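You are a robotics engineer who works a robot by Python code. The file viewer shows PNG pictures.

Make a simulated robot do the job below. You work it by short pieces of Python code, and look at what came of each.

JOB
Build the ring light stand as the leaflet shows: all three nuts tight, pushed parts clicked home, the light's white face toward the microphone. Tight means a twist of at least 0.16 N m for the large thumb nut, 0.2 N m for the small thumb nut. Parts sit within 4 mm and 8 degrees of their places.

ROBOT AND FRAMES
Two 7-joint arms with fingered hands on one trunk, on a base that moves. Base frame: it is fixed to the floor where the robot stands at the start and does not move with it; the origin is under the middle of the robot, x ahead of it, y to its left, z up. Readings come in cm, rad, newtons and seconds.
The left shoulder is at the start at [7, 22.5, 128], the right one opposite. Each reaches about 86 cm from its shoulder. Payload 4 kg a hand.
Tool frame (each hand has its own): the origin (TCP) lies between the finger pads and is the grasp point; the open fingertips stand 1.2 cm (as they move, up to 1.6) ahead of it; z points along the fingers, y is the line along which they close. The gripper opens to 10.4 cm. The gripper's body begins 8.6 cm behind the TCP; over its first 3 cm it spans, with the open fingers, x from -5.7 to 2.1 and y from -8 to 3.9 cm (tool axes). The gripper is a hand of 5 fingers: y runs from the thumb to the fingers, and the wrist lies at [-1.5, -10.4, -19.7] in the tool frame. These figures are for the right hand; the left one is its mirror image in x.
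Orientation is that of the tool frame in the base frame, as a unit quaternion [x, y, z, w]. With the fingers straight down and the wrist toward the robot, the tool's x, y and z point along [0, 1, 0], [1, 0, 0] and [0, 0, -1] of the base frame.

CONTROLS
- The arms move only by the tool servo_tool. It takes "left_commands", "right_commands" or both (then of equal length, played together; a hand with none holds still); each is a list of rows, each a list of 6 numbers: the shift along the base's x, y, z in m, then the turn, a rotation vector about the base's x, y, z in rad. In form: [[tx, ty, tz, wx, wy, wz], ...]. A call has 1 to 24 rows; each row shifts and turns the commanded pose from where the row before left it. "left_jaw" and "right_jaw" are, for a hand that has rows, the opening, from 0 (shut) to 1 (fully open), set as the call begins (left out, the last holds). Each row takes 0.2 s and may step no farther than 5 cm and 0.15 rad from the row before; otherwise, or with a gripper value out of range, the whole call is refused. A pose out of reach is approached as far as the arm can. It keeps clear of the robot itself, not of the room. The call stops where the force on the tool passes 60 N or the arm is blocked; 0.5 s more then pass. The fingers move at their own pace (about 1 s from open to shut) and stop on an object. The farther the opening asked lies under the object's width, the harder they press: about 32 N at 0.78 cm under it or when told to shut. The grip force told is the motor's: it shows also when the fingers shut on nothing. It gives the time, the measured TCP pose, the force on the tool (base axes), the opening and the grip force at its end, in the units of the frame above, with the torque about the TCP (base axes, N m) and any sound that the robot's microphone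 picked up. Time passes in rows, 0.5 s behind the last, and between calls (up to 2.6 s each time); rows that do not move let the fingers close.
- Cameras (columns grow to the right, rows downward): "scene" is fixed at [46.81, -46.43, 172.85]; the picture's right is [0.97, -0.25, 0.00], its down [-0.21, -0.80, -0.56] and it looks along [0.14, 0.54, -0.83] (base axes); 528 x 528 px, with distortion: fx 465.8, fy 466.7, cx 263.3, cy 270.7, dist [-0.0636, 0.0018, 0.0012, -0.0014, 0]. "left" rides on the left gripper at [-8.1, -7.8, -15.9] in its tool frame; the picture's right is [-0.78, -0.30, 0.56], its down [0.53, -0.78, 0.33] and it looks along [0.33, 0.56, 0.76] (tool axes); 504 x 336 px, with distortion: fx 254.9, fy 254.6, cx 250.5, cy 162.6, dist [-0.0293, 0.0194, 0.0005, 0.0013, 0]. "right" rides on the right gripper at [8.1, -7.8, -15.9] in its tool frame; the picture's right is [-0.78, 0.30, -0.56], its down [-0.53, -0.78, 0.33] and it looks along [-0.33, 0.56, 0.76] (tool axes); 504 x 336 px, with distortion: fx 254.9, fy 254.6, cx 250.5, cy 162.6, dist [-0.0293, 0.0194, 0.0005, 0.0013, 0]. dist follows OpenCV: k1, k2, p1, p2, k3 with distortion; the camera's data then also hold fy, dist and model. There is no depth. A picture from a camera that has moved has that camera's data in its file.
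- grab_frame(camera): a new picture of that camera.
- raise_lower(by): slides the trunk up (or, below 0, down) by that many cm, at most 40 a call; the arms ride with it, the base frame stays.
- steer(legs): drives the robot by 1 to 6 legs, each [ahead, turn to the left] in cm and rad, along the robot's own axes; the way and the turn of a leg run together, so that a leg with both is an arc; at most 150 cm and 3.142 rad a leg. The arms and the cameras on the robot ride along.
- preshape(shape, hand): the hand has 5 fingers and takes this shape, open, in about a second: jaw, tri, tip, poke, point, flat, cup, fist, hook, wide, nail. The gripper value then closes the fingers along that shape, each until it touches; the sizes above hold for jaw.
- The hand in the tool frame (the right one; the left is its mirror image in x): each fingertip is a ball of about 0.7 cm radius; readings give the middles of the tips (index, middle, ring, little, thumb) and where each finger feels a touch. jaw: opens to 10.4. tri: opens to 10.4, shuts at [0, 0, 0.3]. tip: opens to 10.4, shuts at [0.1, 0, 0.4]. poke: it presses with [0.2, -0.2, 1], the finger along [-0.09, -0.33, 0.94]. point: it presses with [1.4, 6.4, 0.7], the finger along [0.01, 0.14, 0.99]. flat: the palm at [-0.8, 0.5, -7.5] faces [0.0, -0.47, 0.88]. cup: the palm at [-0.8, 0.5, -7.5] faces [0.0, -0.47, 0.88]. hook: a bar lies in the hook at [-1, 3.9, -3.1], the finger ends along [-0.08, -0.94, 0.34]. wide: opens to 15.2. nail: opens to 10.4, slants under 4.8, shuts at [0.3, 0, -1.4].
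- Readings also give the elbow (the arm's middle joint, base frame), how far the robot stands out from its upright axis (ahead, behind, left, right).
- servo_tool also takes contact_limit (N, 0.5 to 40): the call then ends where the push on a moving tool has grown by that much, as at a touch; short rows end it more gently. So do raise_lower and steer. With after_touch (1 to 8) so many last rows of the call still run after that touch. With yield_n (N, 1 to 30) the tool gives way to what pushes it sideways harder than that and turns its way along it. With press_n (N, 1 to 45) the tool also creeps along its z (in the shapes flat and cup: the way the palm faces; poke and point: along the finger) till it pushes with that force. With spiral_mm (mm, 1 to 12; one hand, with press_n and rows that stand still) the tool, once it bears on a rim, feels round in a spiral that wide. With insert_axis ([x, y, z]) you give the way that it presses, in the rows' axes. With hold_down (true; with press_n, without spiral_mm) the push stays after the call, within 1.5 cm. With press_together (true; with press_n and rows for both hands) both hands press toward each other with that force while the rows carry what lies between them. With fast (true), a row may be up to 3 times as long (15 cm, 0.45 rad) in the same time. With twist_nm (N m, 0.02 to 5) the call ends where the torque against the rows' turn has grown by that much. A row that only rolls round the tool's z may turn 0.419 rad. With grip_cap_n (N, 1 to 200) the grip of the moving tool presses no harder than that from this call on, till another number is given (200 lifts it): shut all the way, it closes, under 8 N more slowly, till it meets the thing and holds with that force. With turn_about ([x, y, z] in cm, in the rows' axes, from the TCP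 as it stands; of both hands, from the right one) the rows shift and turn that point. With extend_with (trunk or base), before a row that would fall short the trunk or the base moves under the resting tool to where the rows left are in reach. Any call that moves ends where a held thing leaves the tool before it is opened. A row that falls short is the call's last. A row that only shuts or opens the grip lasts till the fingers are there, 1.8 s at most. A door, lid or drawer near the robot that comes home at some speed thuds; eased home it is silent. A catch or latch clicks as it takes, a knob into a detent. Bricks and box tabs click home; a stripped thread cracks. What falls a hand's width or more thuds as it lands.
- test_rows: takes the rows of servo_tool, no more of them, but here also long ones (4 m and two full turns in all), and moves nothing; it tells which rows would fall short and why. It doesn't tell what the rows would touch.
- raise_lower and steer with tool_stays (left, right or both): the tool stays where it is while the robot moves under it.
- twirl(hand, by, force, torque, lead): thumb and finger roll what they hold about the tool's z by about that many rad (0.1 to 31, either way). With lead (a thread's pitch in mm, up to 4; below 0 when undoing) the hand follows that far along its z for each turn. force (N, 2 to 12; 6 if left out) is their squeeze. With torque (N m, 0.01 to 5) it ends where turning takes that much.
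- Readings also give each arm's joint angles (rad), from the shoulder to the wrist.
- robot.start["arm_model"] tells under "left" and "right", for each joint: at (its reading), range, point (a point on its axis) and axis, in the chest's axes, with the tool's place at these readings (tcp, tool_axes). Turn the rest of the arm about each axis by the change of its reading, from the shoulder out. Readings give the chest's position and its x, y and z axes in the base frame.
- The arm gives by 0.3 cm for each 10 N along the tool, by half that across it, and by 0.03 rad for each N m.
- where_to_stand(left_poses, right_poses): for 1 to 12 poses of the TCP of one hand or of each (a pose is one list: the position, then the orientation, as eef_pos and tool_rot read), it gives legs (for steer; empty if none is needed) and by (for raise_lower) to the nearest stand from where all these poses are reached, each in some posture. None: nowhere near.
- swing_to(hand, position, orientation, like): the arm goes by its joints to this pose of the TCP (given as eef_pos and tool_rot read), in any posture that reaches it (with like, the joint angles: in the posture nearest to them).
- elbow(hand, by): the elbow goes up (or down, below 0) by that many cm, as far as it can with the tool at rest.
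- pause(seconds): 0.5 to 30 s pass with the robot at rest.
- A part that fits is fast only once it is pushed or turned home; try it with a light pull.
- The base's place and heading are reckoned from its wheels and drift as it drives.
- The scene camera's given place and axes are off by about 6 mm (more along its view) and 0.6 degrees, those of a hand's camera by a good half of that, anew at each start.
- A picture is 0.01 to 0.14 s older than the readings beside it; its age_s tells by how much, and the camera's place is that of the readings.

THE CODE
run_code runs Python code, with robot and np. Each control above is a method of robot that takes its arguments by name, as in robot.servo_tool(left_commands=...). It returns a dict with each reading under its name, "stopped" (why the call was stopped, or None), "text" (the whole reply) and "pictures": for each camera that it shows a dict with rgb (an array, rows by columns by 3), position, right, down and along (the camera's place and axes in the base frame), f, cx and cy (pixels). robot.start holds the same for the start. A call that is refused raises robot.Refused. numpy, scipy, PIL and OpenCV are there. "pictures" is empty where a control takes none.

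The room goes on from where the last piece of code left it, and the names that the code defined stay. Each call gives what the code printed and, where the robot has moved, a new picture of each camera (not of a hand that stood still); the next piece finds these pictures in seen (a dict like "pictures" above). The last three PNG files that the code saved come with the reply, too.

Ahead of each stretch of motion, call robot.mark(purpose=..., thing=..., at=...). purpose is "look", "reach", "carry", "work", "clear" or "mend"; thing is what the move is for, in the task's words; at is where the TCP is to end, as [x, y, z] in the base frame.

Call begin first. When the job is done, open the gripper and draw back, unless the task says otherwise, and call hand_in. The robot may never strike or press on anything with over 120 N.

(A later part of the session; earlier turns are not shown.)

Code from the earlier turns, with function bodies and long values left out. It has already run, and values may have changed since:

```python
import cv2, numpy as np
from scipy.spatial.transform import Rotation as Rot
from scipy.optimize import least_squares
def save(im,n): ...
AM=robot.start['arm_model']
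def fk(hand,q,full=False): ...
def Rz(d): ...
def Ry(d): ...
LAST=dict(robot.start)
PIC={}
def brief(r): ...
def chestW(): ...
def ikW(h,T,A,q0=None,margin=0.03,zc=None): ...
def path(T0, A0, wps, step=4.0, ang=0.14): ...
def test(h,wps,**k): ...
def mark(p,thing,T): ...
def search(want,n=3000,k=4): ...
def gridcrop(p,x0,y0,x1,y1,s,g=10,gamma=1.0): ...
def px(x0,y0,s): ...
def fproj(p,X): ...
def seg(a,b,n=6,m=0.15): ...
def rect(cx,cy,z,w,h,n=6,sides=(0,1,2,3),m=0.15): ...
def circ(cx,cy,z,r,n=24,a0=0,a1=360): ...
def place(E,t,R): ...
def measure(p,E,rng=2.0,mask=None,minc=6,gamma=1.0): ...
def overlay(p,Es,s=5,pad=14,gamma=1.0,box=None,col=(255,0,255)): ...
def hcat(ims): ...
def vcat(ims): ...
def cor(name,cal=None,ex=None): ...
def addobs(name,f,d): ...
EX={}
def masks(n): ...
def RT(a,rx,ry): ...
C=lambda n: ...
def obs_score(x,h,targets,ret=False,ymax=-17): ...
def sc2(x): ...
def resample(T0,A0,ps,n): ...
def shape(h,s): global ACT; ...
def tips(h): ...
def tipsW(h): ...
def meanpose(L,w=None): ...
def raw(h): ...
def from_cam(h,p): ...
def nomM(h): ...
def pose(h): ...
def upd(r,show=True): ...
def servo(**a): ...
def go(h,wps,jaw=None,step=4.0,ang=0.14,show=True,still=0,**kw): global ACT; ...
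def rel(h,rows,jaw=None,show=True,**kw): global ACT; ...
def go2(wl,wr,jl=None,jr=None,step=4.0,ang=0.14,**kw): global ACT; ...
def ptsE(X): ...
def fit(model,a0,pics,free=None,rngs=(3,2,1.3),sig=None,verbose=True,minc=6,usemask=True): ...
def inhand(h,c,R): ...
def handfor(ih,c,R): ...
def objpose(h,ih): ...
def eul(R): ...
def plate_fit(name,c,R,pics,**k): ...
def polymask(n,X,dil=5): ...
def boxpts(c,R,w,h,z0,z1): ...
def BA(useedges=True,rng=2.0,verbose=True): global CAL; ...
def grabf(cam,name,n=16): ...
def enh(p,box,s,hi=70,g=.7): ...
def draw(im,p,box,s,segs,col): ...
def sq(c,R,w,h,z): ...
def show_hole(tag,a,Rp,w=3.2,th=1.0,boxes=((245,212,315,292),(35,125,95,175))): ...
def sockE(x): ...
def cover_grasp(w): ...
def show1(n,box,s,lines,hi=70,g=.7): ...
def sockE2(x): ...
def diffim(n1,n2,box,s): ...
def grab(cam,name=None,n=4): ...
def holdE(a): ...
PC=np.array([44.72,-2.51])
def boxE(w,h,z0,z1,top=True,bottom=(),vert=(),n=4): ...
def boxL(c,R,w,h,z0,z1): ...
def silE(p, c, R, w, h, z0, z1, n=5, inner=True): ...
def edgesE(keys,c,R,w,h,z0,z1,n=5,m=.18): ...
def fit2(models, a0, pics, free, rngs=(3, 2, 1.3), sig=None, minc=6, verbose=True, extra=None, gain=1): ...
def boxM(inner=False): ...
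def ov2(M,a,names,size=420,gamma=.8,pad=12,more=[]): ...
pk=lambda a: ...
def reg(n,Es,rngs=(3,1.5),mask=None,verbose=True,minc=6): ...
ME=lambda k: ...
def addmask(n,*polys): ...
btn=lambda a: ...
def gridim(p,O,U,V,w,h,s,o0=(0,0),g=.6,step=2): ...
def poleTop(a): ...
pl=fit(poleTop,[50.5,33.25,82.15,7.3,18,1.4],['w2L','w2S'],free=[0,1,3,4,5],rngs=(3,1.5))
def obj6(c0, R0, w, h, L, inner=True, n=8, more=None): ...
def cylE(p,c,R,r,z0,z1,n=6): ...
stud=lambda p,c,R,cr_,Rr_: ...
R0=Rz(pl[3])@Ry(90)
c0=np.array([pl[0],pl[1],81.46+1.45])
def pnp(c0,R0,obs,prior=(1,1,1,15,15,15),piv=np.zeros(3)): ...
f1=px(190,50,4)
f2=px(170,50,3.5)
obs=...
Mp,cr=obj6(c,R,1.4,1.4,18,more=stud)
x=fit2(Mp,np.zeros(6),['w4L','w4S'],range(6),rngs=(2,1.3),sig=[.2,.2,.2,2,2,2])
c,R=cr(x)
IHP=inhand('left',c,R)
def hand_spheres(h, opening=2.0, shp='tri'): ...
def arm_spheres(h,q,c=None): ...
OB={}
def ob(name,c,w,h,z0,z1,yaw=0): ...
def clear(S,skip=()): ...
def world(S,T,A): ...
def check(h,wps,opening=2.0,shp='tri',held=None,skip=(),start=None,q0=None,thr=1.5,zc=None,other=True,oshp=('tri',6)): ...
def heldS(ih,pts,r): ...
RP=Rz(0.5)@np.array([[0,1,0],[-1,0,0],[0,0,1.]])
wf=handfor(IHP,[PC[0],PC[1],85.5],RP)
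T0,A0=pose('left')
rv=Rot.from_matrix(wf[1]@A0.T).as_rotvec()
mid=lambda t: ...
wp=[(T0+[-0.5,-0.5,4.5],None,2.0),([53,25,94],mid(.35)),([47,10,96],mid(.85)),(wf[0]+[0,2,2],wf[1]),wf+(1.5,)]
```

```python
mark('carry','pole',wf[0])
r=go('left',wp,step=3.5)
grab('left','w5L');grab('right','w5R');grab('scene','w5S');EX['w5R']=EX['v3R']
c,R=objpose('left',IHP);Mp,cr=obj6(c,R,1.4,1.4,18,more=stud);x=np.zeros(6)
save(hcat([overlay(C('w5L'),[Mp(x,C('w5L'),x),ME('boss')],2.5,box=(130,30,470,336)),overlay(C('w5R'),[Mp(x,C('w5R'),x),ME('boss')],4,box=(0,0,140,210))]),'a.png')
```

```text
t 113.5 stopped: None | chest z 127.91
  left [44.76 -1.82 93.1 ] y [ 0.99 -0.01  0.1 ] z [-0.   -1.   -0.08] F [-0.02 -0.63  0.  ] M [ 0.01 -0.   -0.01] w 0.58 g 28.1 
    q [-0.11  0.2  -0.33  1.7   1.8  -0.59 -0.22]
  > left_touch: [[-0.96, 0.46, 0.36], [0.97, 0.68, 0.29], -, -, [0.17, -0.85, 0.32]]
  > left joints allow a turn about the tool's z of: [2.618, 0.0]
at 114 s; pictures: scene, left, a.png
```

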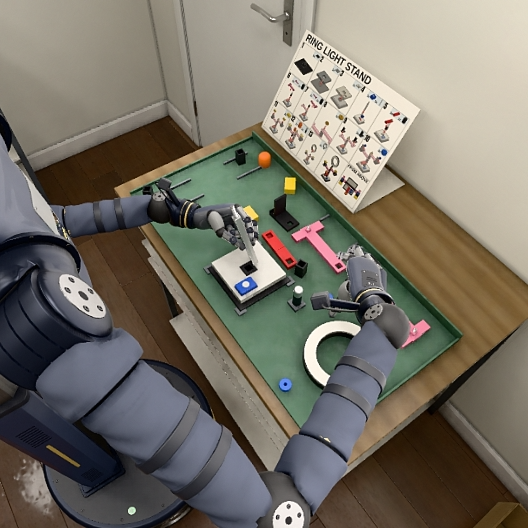

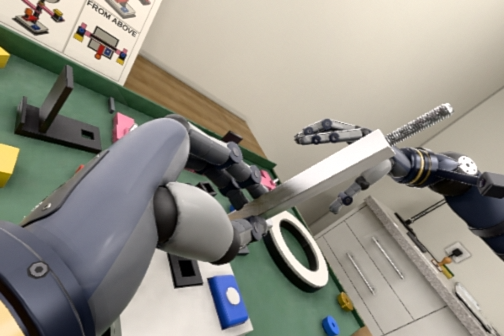

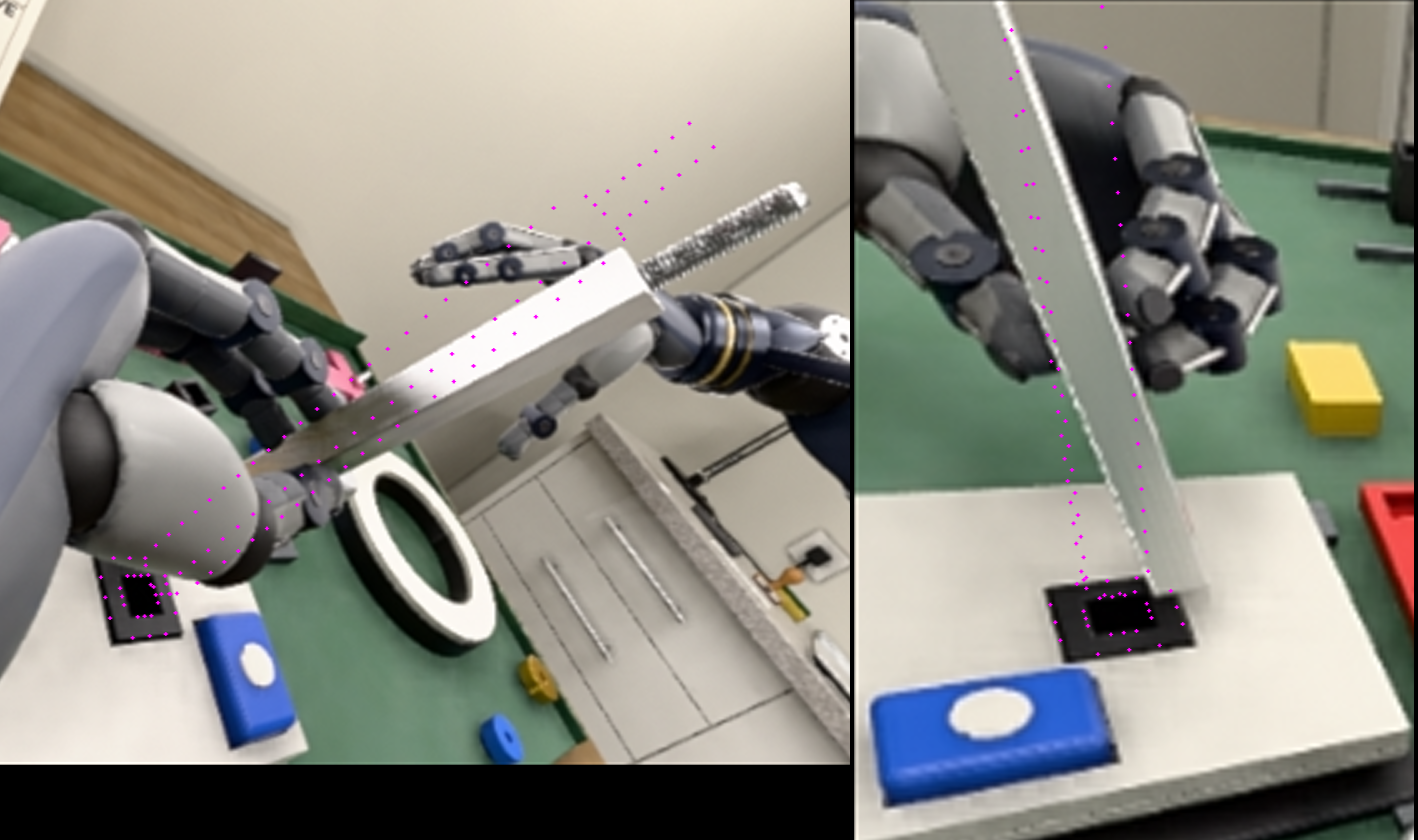

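```python
fL=px(130,30,2.5);fR=px(0,0,4)
obs=[('w5L',(-.7,.7,18),fL(624,249)),('w5L',(-.7,-.7,18),fL(652,291)),('w5L',(.7,-.7,18),fL(662,316)),('w5L',(0,0,21.2),fL(793,198)),('w5R',(.7,-.7,0),fR(1156-855,599)),('w5R',(.7,.7,0),fR(1210-855,590))]
c,R=pnp(c,R,obs,prior=(.2,.2,.2,15,15,10),piv=np.array([0,0,7.7]))
def polefit(tag,c,R,rngs=(2.5,1.3),cams='LRS',show=True):
    Mp,cr=obj6(c,R,1.4,1.4,18,more=stud)
    x=fit2(Mp,np.zeros(6),[tag+k for k in cams],range(6),rngs=rngs,sig=[.3,.3,.3,3,3,3])
    c,R=cr(x);print('foot',c,'axis',R[:,2],'tilt deg',np.degrees(R[:2,2]),'yaw',np.degrees(np.arctan2(R[1,1],R[0,1])))
    if show:save(hcat([overlay(C(tag+'L'),[Mp(x,C(tag+'L'),x),ME('boss')],2.2,box=(130,30,470,336)),overlay(C(tag+'R'),[Mp(x,C(tag+'R'),x),ME('boss')],3.5,box=(0,0,120,200))]+([overlay(C(tag+'S'),[Mp(x,C(tag+'S'),x)],5,box=(222,195,272,285))] if 'S' in cams else [])),'a.png')
    return c,R
c,R=polefit('w5',c,R);IHP=inhand('left',c,R);print(IHP);print(tips('left'))
```

```text
pnp [ -0.06  -0.08  -0.19  -1.25 -11.62  -3.72] res [-1.1 -1.3 -0.4  0.8  1.7 -1.  -0.1  1.2 -0.3  0.3  0.2 -0.4]
fit [ 0.03  0.09 -0.    0.52 -0.19 -0.43] n [55, 53, 94] med [0.43, 0.54, 0.42]
foot [46.28 -2.65 85.47] axis [-0.2   0.02  0.98] tilt deg [-11.73   1.29] yaw -3.6928103858474604
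(array([7.66, 0.73, 1.46]), array([[-0.1 , -0.11, -0.99],
       [-0.05,  0.99, -0.1 ],
       [ 0.99,  0.04, -0.1 ]]))
[[-0.95  0.93  0.33]
 [ 0.91  1.12  0.36]
 [ 2.53 -0.36 -6.61]
 [ 3.66 -0.48 -7.14]
 [ 0.23 -1.21  0.35]]
at 114 s; pictures: a.png
```

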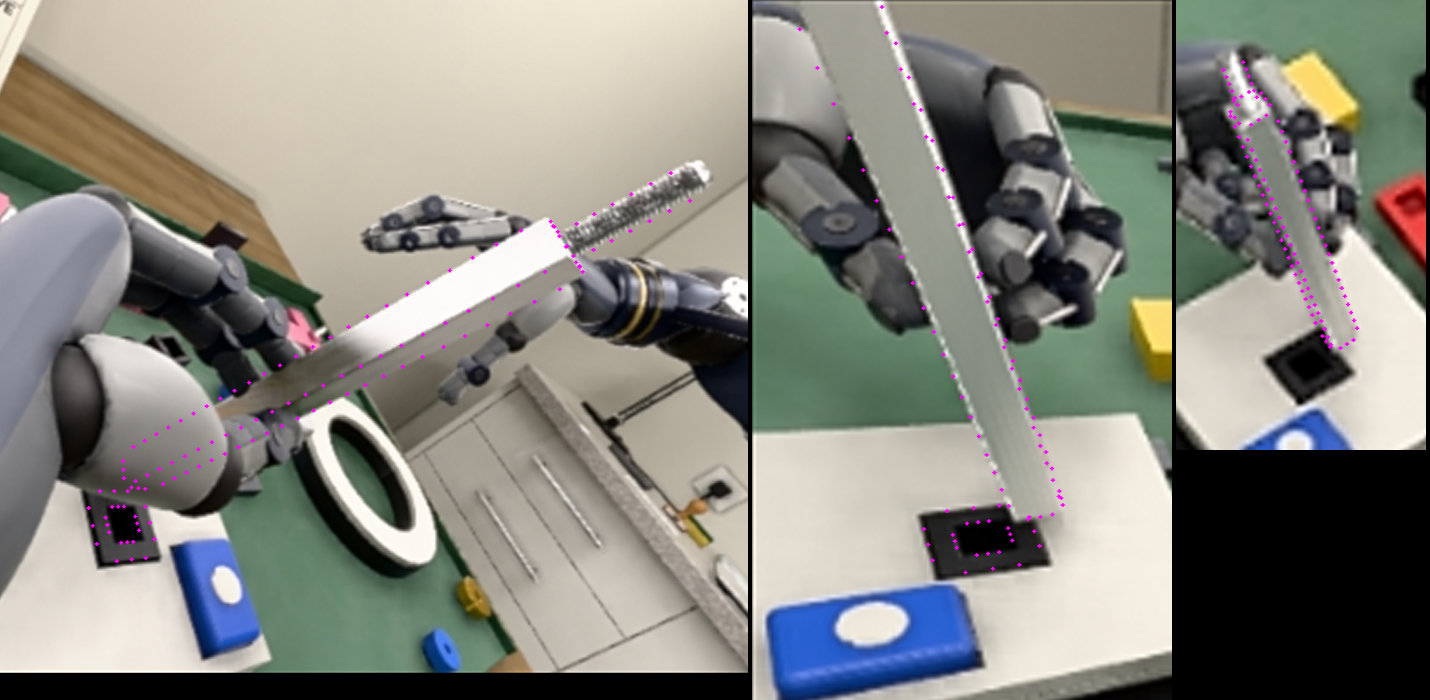

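```python
def mw(a,p,ar):
    Mp,cr=obj6(c,R,a[6],a[6],18);return Mp(a[:6],p,ar[:6])
xw=fit2(mw,np.r_[np.zeros(6),1.35],['w5L','w5R','w5S'],range(7),rngs=(2,1.3),sig=[.3,.3,.3,3,3,3,1])
PW=float(xw[6])
def polefit(tag,c,R,rngs=(2.5,1.3),cams='LRS',show=True):
    Mp,cr=obj6(c,R,PW,PW,18,more=lambda p,c,R,*_:cylE(p,c,R,0.33,18.2,21.1))
    x=fit2(Mp,np.zeros(6),[tag+k for k in cams],range(6),rngs=rngs,sig=[.3,.3,.3,3,3,3])
    c,R=cr(x);print('foot',c,'tilt deg',np.degrees(R[:2,2]),'yaw',np.degrees(np.arctan2(R[1,1],R[0,1])))
    if show:save(hcat([overlay(C(tag+'L'),[Mp(x,C(tag+'L'),x),ME('boss')],2.2,box=(130,30,470,336)),overlay(C(tag+'R'),[Mp(x,C(tag+'R'),x),ME('boss')],3.5,box=(0,0,120,200))]+([overlay(C(tag+'S'),[Mp(x,C(tag+'S'),x)],5,box=(222,195,272,285))] if 'S' in cams else [])),'a.png')
    return c,R
c,R=polefit('w5',c,R,show=False);IHP=inhand('left',c,R)
wf=handfor(IHP,[PC[0],PC[1],84.8],RP)
r=go('left',[wf+(0.4,)],ang=0.05)
grab('left','w6L');grab('right','w6R');grab('scene','w6S');EX['w6R']=EX['v3R']
c,R=polefit('w6',*objpose('left',IHP),rngs=(5,3,1.3));print(tips('left'))
```

```text
fit [-0.   -0.06  0.01  0.53  0.25 -2.46  1.34] n [56, 54, 83] med [0.25, 0.44, 0.33]
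fit [ 0.   -0.06  0.01  0.53  0.2  -2.33] n [67, 55, 94] med [0.36, 0.48, 0.38]
foot [46.24 -2.7  85.47] tilt deg [-11.48   1.24] yaw -6.126226668668636
t 115.0 stopped: None | chest z 127.94
  left [44.73 -1.81 92.63] y [ 0.99  0.1  -0.1 ] z [ 0.09 -0.99 -0.1 ] F [-0.49  0.71 -0.6 ] M [ 0.   -0.02 -0.01] w 0.64 g 28.6 
    q [-0.13  0.3  -0.46  1.82  1.39 -0.35  0.39]
  > left_touch: [[-0.81, 0.72, 0.36], [0.97, 0.36, 0.35], -, -, [-0.02, -0.74, 0.35]]
  > left joints allow a turn about the tool's z of: [0.0, 0.0]
fit [ 0.07  0.03  0.1   2.67  0.97 -0.82] n [21, 20, 69] med [0.27, 0.53, 0.56]
foot [44.66 -2.09 84.94] tilt deg [ 0.92 -2.6 ] yaw -0.34308971102247743
[[-0.79  1.09  0.41]
 [ 1.06  0.84  0.29]
 [ 2.53 -0.36 -6.61]
 [ 3.66 -0.48 -7.14]
 [-0.1  -1.28  0.29]]
at 115 s; pictures: scene, left, a.png
```

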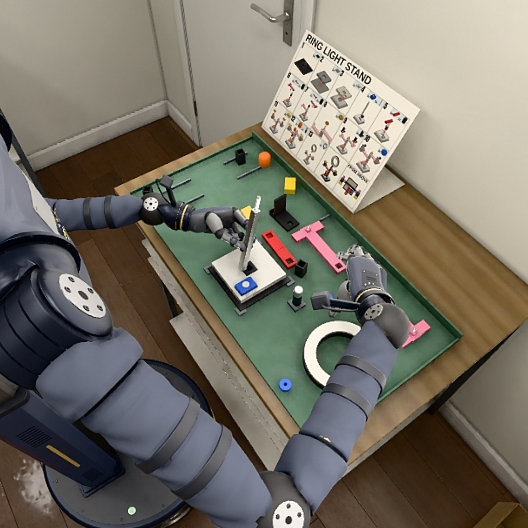

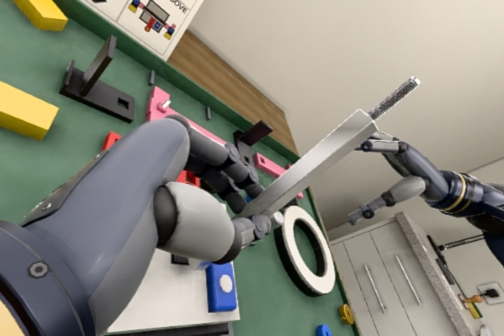

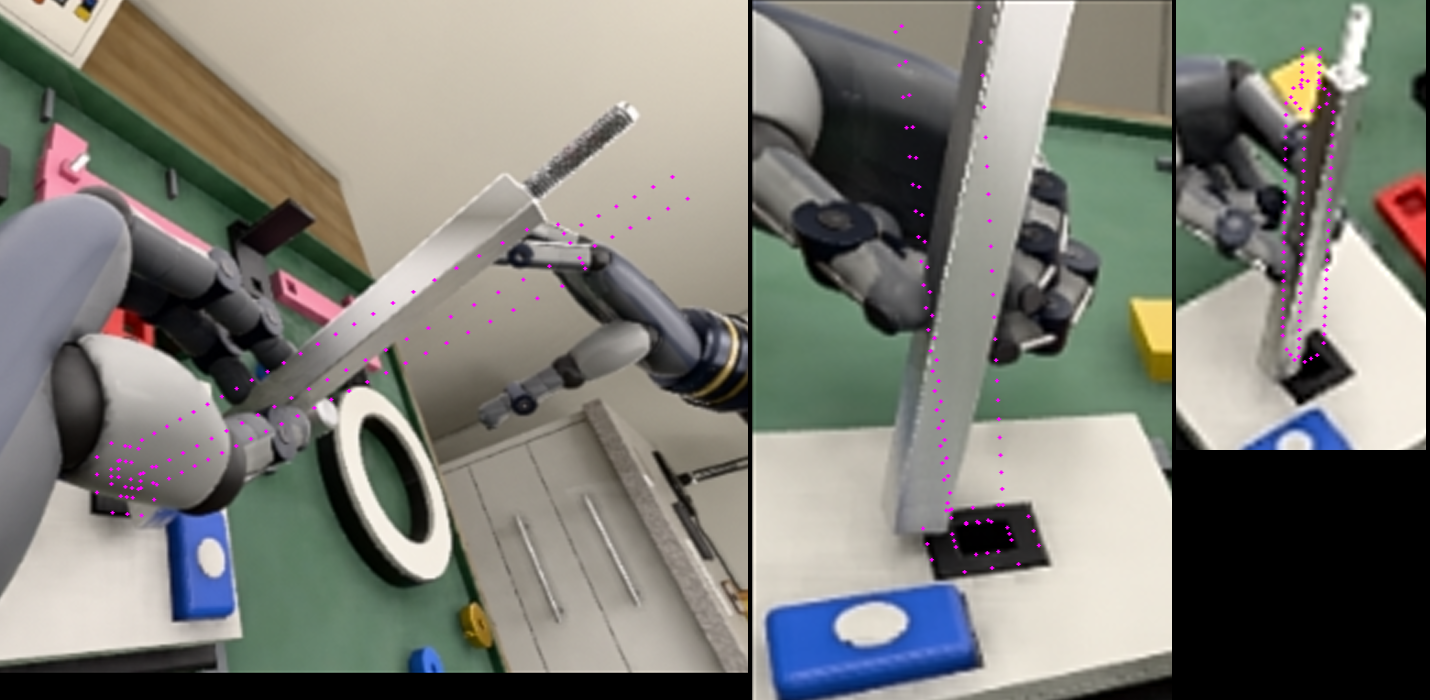

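```python
fL=px(130,30,2.2);fR=px(0,0,3.5)
obs=[('w6L',(-.67,.67,18),fL(506,173)),('w6L',(-.67,-.67,18),fL(534,199)),('w6L',(.67,-.67,18),fL(545,222)),('w6L',(0,0,21.2),fL(626,112)),('w6R',(.67,-.67,0),fR(896-752,535)),('w6R',(.67,.67,0),fR(949-752,531))]
c,R=pnp(*objpose('left',IHP),obs,prior=(.2,.2,.2,15,15,10),piv=np.array([0,0,7.7]))
c,R=polefit('w6',c,R,show=False);IHP=inhand('left',c,R);print(IHP)
RP3=Ry(3.0)@RP
wf=handfor(IHP,[PC[0],PC[1],84.6],RP3)
r=go('left',[wf+(0.2,)],ang=0.025)
grab('left','w7L');grab('right','w7R');grab('scene','w7S');EX['w7R']=EX['v3R']
c,R=polefit('w7',*objpose('left',IHP),rngs=(5,3,1.3));print(tips('left'))
```

```text
pnp [-0.07  0.16  0.01  0.3  11.41  4.01] res [-1.  -0.6  0.   0.6  0.9 -1.   0.1  0.9 -0.1 -0.2  0.1  0.4]
fit [ 0.06 -0.16 -0.03  0.99  1.15  0.47] n [51, 62, 97] med [0.33, 0.24, 0.31]
foot [43.02 -2.41 85.  ] tilt deg [12.43 -0.7 ] yaw 5.261362790495239
(array([ 7.68, -1.  ,  1.21]), array([[-0.07,  0.12, -0.99],
       [-0.02,  0.99,  0.12],
       [ 1.  ,  0.02, -0.07]]))
t 116.9 stopped: None | chest z 127.93
  left [45.2  -1.87 92.45] y [1.   0.03 0.07] z [ 0.03 -1.   -0.07] F [0.54 0.02 0.1 ] M [ 0.01 -0.    0.04] w 0.61 g 28.0 
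    q [-0.12  0.21 -0.35  1.69  1.81 -0.53 -0.2 ]
  > left_touch: [[-1.01, 0.58, 0.32], [0.97, 0.57, 0.31], -, -, [-0.04, -0.86, 0.29]]
  > left joints allow a turn about the tool's z of: [2.618, 0.0]
fit [-0.02 -0.15  0.17 -4.03 -2.85 -1.37] n [25, 23, 57] med [0.76, 0.75, 0.51]
foot [45.15 -3.34 84.84] tilt deg [0.18 4.04] yaw -0.916549984433206
[[-0.97  1.04  0.41]
 [ 1.05  0.97  0.33]
 [ 2.53 -0.36 -6.61]
 [ 3.66 -0.48 -7.14]
 [ 0.02 -1.29  0.33]]
at 117 s; pictures: scene, left, a.png
```

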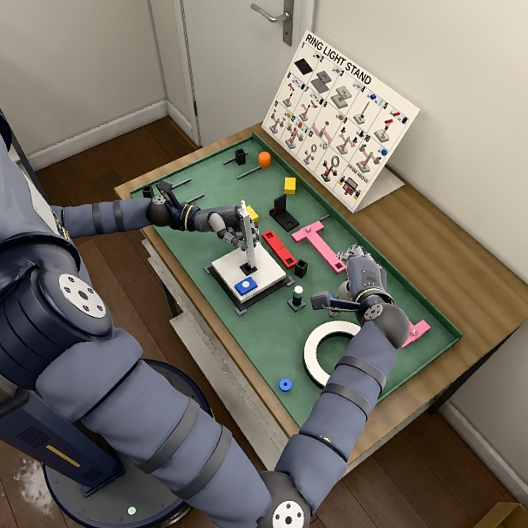

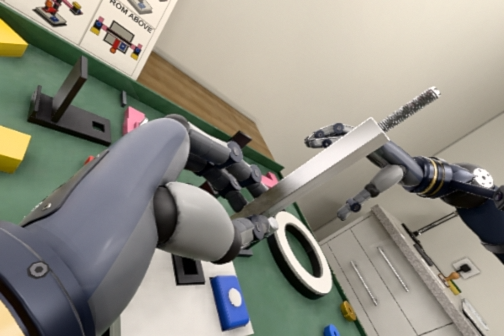

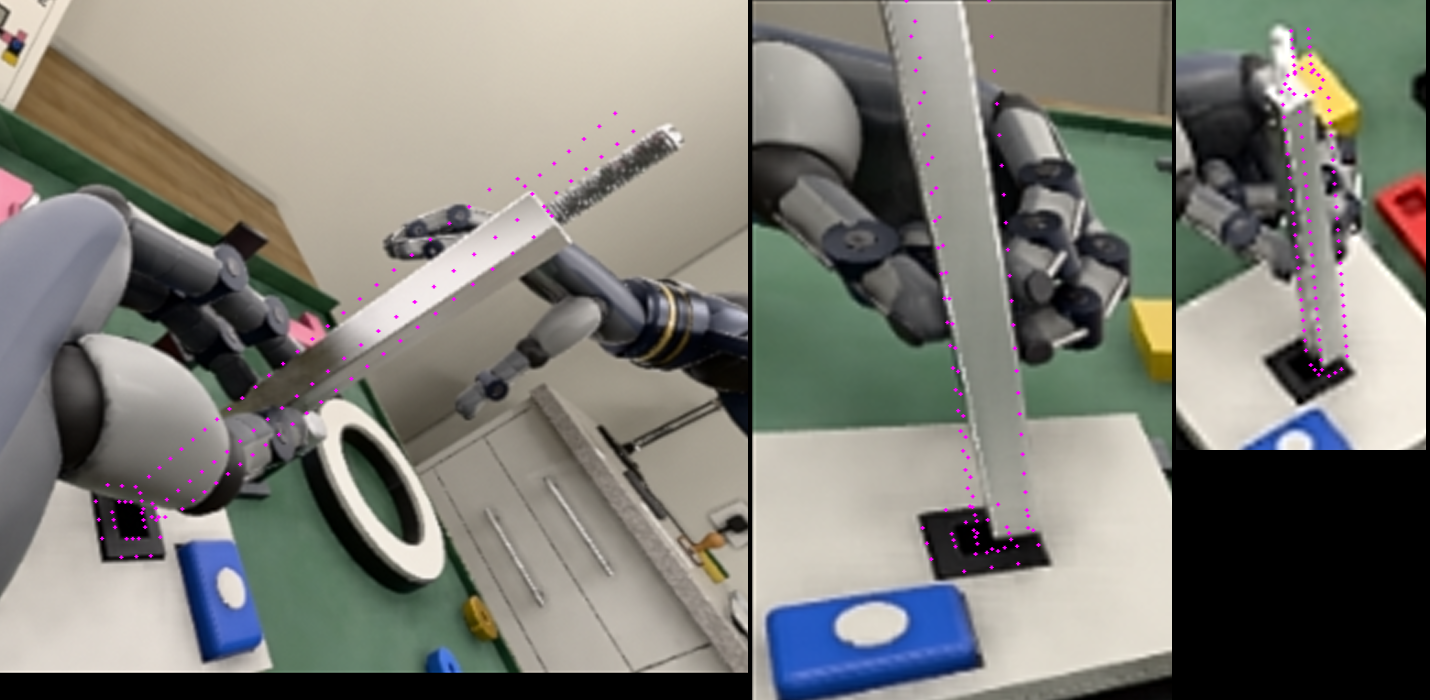

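```python
def pole_angle():
    p=grab('right',None,1);g=p['rgb'].astype(float)
    return p
ims=[]
for i in range(4):
    r=robot.pause(seconds=0.5);upd(r,False);t=tips('left');print(r['t'],t[0],t[1],t[4],r['left_grasp_force'],r['left_gripper_width'])
    ims.append(gridcrop(grab('right',None,1),10,0,110,190,3))
save(hcat(ims),'a.png')
```

```text
117.4 [-1.08  1.    0.28] [1.05 0.97 0.33] [ 0.02 -1.29  0.33] 27.9 0.6
117.9 [-1.08  1.    0.28] [1.05 0.97 0.33] [ 0.02 -1.29  0.33] 28.3 0.6
118.4 [-1.16  0.91  0.25] [1.05 0.97 0.33] [ 0.02 -1.29  0.33] 27.7 0.6
119.0 [-1.16  0.91  0.25] [1.05 0.97 0.33] [ 0.02 -1.29  0.33] 28.2 0.6
at 119 s; pictures: scene, a.png
```

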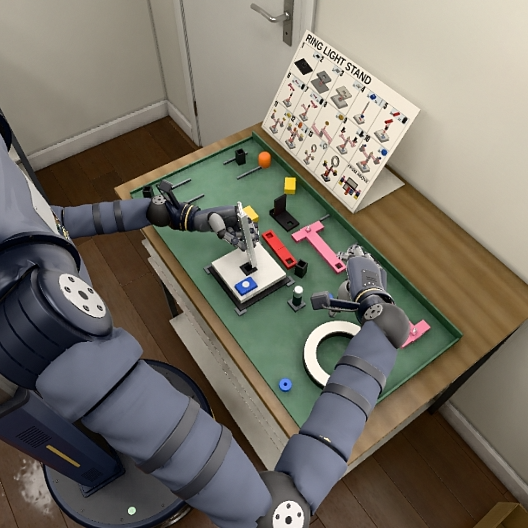

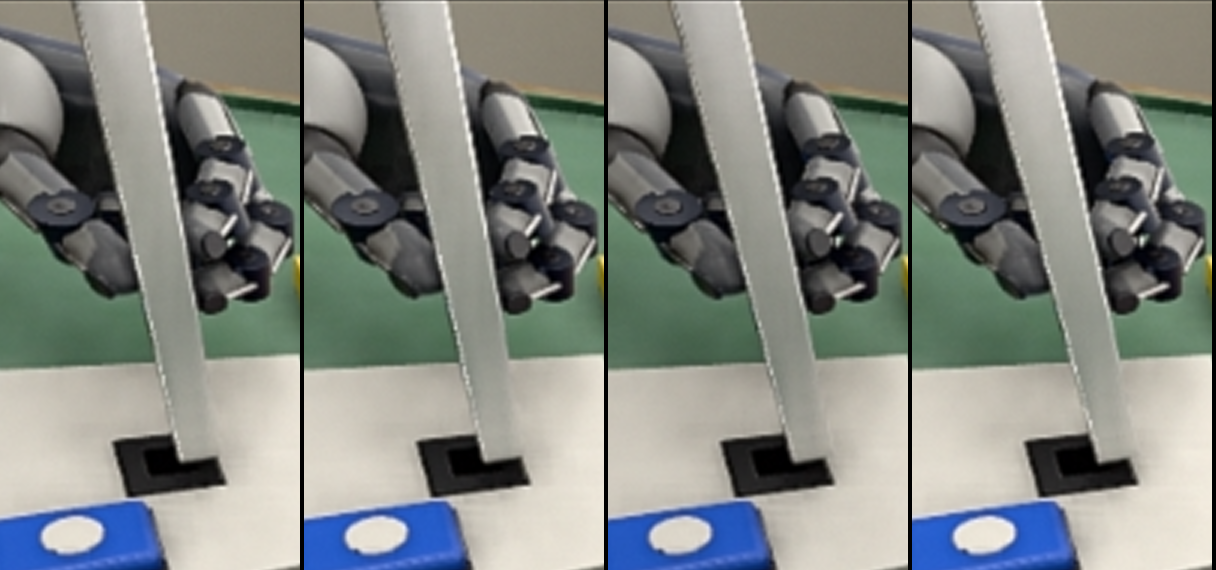

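```python
def polefit_multi(tag,c,R,angs=(-10,-7,-4,-2,0,2,4,7)):
    # try several leans about the pinch, keep the best
    best=None;piv=c+R@[0,0,7.7]
    for a in angs:
        R1=Ry(a)@R;c1=piv-R1@[0,0,7.7]
        Mp,cr=obj6(c1,R1,PW,PW,18,more=lambda p,c,R,*_:cylE(p,c,R,0.33,18.2,21.1))
        x=fit2(Mp,np.zeros(6),[tag+k for k in 'LRS'],range(6),rngs=(3,1.5),sig=[.2,.2,.2,2,2,2],verbose=False)
        sc=0
        for k in 'LRS':
            p=C(tag+k);E=Mp(x,p,x);q,nn,ok=measure(p,E,1.0,masks(tag+k),12);sc+=ok.sum()
        if best is None or sc>best[0]:best=(sc,a,cr(x))
    print('best',best[:2]);return polefit(tag,*best[2],rngs=(1.5,1.2))
def snap(tag,cams='LRS',rex='v3R',n=3):
    for k in cams: grab({'L':'left','R':'right','S':'scene'}[k],tag+k,n)
    if 'R' in cams and rex: EX[tag+'R']=EX[rex]
snap('w8')
c,R=polefit_multi('w8',*objpose('left',IHP));IHP=inhand('left',c,R);print(IHP)
```

```text
best (np.int64(146), -7)
fit [ 0.02 -0.05  0.01  0.32 -0.04 -1.6 ] n [59, 42, 71] med [0.31, 0.35, 0.57]
foot [45.85 -2.95 84.84] tilt deg [-5.46  0.96] yaw -3.779394688599229
(array([7.62, 0.13, 1.51]), array([[-0.08, -0.04, -1.  ],
       [-0.09,  1.  , -0.03],
       [ 0.99,  0.09, -0.09]]))
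at 119 s; pictures: a.png
```

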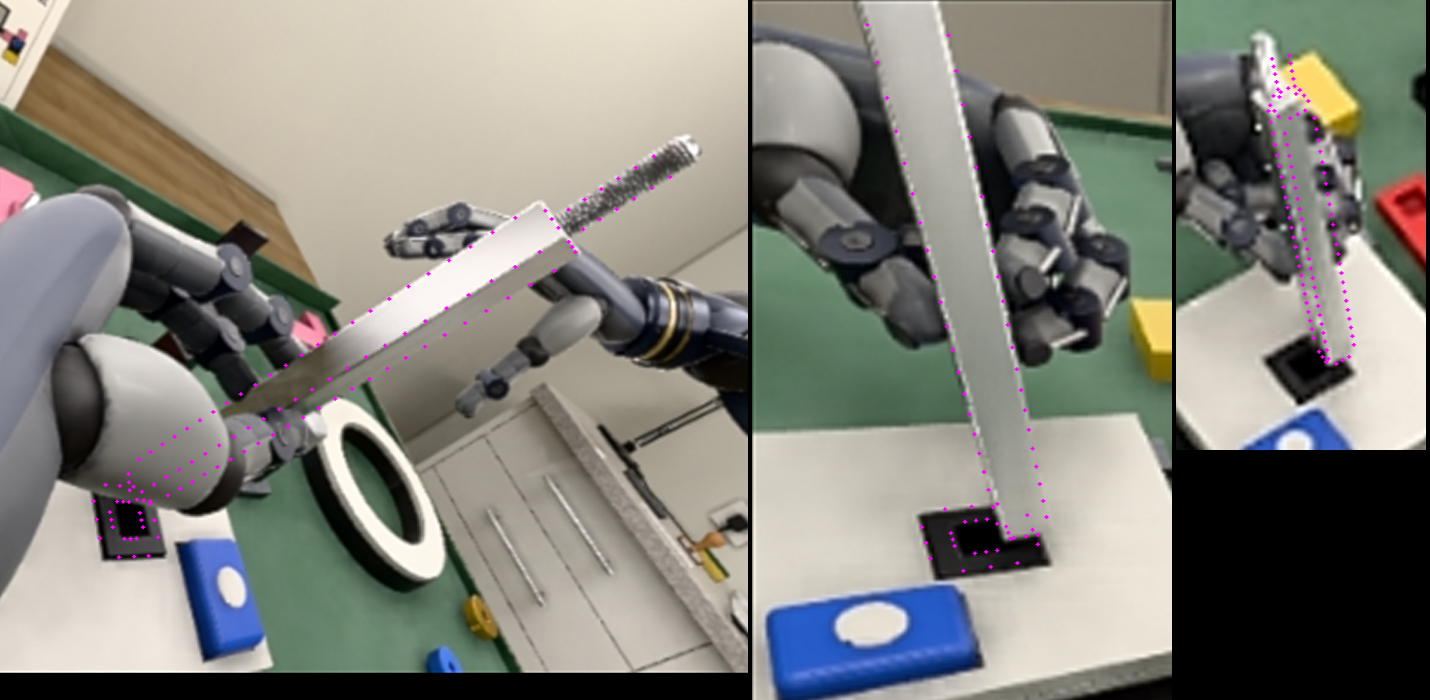

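```python
wf=handfor(IHP,[PC[0],PC[1],84.4],Ry(-1.5)@Rz(-1.5)@RP)
r=go('left',[wf+(0.3,)],ang=0.025)
snap('w9')
c,R=polefit_multi('w9',*objpose('left',IHP),angs=(-3,-1.5,0,1.5,3,5));IHP=inhand('left',c,R);print(IHP)
save(hcat([gridcrop(PIC['w9R'],40,125,100,175,10,gamma=.7),gridcrop(PIC['w9L'],160,235,220,295,9,gamma=.6)]),'b.png')
```

```text
t 120.0 stopped: None | chest z 127.93
  left [44.52 -1.62 92.11] y [ 1.    0.08 -0.  ] z [ 0.07 -0.99 -0.08] F [-0.33  0.55 -1.6 ] M [ 0.02 -0.01 -0.01] w 0.63 g 27.7 
    q [-0.15  0.26 -0.39  1.75  1.72 -0.42 -0.04]
  > left_touch: [[-1.2, 0.26, 0.23], [1.15, 0.49, 0.21], -, -, [0.03, -1.06, 0.31]]
  > left joints allow a turn about the tool's z of: [2.793, 0.0]
best (np.int64(176), -3)
fit [ 0.    0.03 -0.02 -0.04 -0.2  -0.14] n [56, 68, 68] med [0.45, 0.22, 0.61]
foot [45.2  -2.52 84.4 ] tilt deg [-5.59  0.92] yaw 0.7047268943483359
(array([7.6 , 0.63, 1.59]), array([[-0.1 , -0.1 , -0.99],
       [-0.06,  0.99, -0.1 ],
       [ 0.99,  0.05, -0.11]]))
at 120 s; pictures: scene, left, a.png, b.png
```

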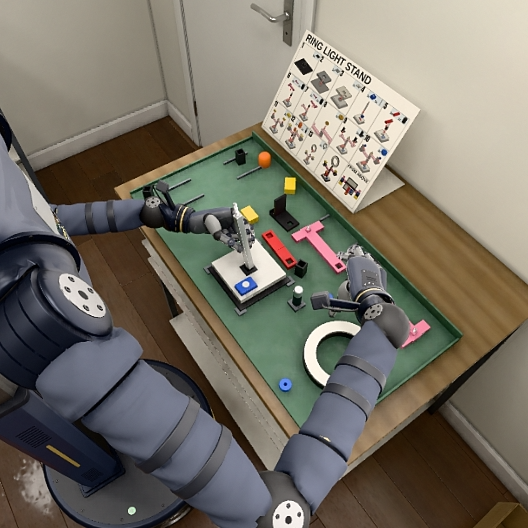

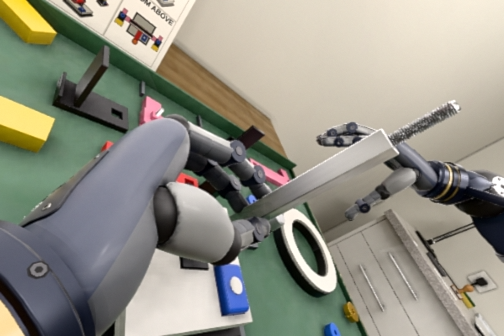

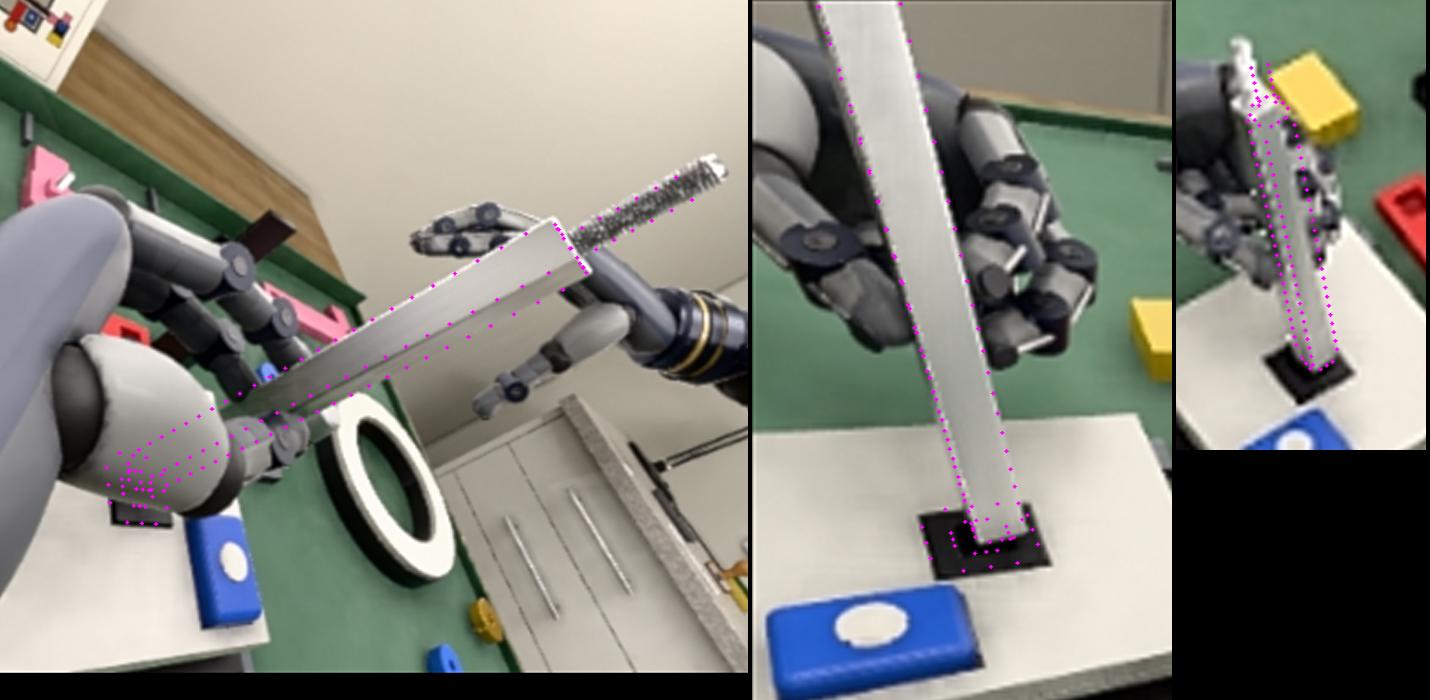

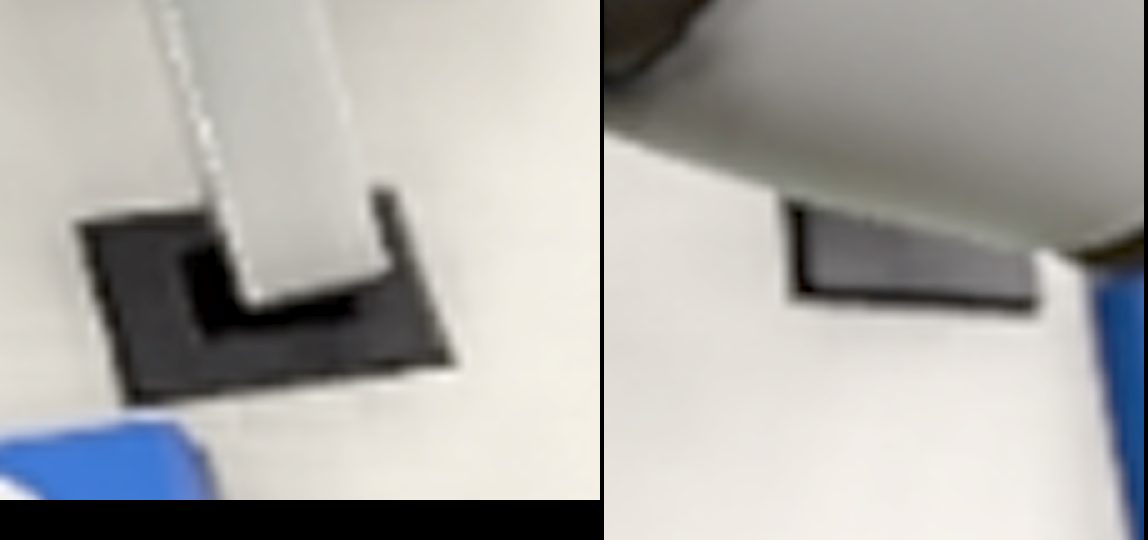

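```python
T0,A0=pose('left')
mark('carry','pole',T0+[-0.45,0,-3.1])
r=rel('left',[[-0.44,0.0,-0.15],[0,0,-0.1]]+[[0,0,-0.15]]*6,contact_limit=2.5)
print('down',T0[2]-pose('left')[0][2])
snap('w10')
c,R=polefit_multi('w10',*objpose('left',IHP),angs=(-3,-1.5,0,1.5,3,5,8,11))
save(hcat([gridcrop(PIC['w10R'],40,125,100,175,10,gamma=.7)]),'b.png')
```

```text
t 122.0 stopped: stopped in row 8 (left hand): the force on the tool changed by as much as was asked; the commanded pose now lies on the row's line, as far along as the tool got | chest z 127.93
  left [44.21 -1.46 91.51] y [ 1.    0.07 -0.  ] z [ 0.07 -0.99 -0.08] F [1.38 0.88 1.5 ] M [ 0.05 -0.06  0.  ] w 0.47 g 28.1 
    q [-0.16  0.24 -0.38  1.73  1.75 -0.44 -0.1 ]
  > left_touch: [[-1.19, 0.42, 0.27], [0.69, 0.46, 0.28], -, -, [-0.15, -0.96, 0.28]]
  > left joints allow a turn about the tool's z of: [2.793, 0.0]
  > stopped in row 8 (left hand): the force on the tool changed by as much as was asked; the commanded pose now lies on the row's line, as far along as the tool got
down 0.5963154759720908
best (np.int64(169), 0)
fit [-0.   -0.01  0.01 -0.11  0.04  0.24] n [59, 70, 62] med [0.29, 0.16, 0.83]
foot [44.9  -2.59 84.01] tilt deg [-6.16  1.75] yaw 1.9886198933094263
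at 122 s; pictures: scene, left, a.png, b.png
```

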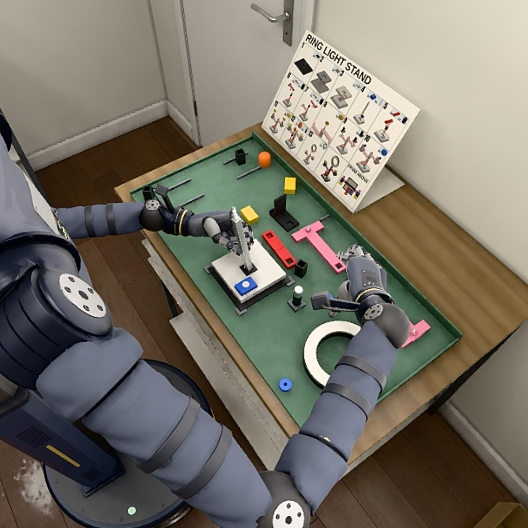

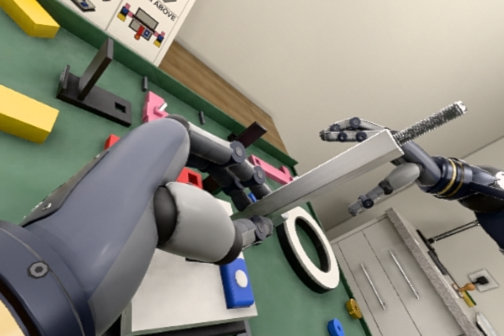

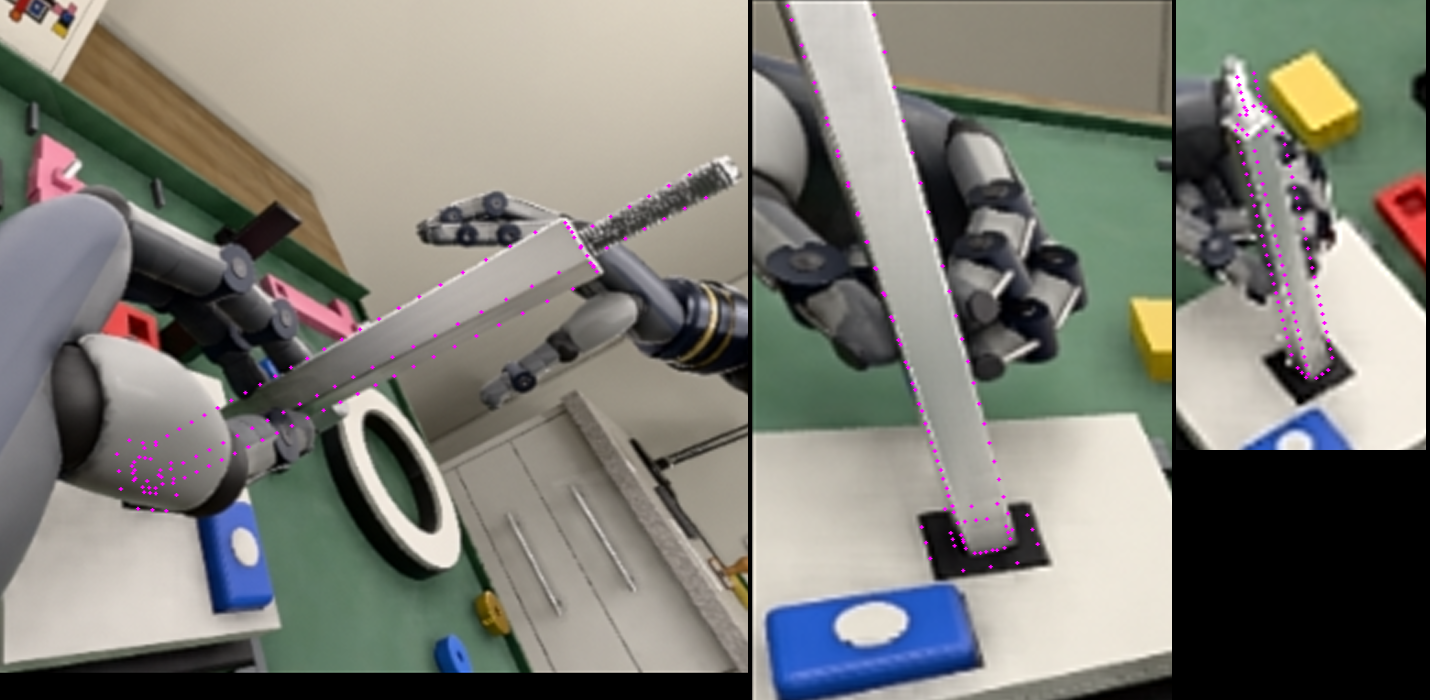

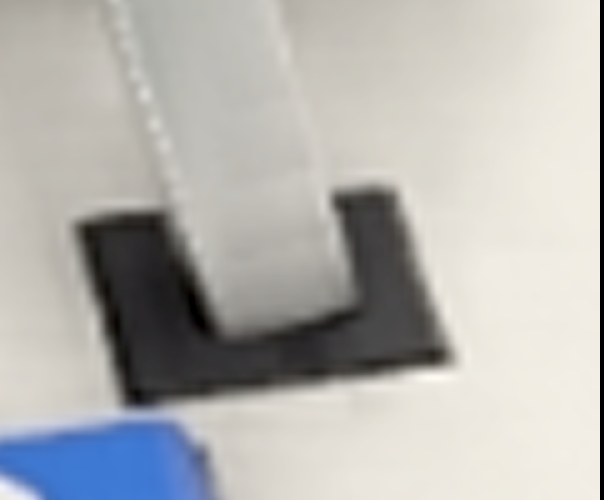

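```python
IHP=inhand('left',c,R)
T0,A0=pose('left')
r=rel('left',[[0,0,0.2],[-0.15,0.13,0.0],[0,0,-0.1]]+[[0,0,-0.15]]*7,contact_limit=2.5)
print('down',T0[2]-pose('left')[0][2])
snap('w11')
c,R=polefit_multi('w11',*objpose('left',IHP),angs=(-3,-1.5,0,1.5,3,5,8,11))
save(hcat([gridcrop(PIC['w11R'],40,125,100,175,10,gamma=.7),gridcrop(PIC['w11S'],235,255,265,282,16,gamma=.7)]),'b.png')
```

```text
t 123.2 stopped: stopped in row 4 (left hand): the force on the tool changed by as much as was asked; the commanded pose now lies on the row's line, as far along as the tool got | chest z 127.93
  left [44.1  -1.38 91.63] y [ 1.    0.07 -0.  ] z [ 0.07 -0.99 -0.08] F [-0.24  0.51 -0.7 ] M [0.01 0.03 0.02] w 0.6 g 27.9 
    q [-0.16  0.24 -0.38  1.74  1.74 -0.44 -0.09]
  > left_touch: [[-0.95, 0.57, 0.26], [0.93, 0.17, 0.19], -, -, [-0.33, -1.07, 0.22]]
  > left joints allow a turn about the tool's z of: [2.793, 0.0]
  > stopped in row 4 (left hand): the force on the tool changed by as much as was asked; the commanded pose now lies on the row's line, as far along as the tool got
down -0.11999999999999034
best (np.int64(134), 11)
fit [-0.02  0.06  0.01  0.32  0.17  0.71] n [31, 29, 99] med [0.48, 0.65, 0.24]
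foot [43.08 -1.97 84.08] tilt deg [ 6.   -0.31] yaw 2.538296670984762
at 123 s; pictures: scene, a.png, b.png
```

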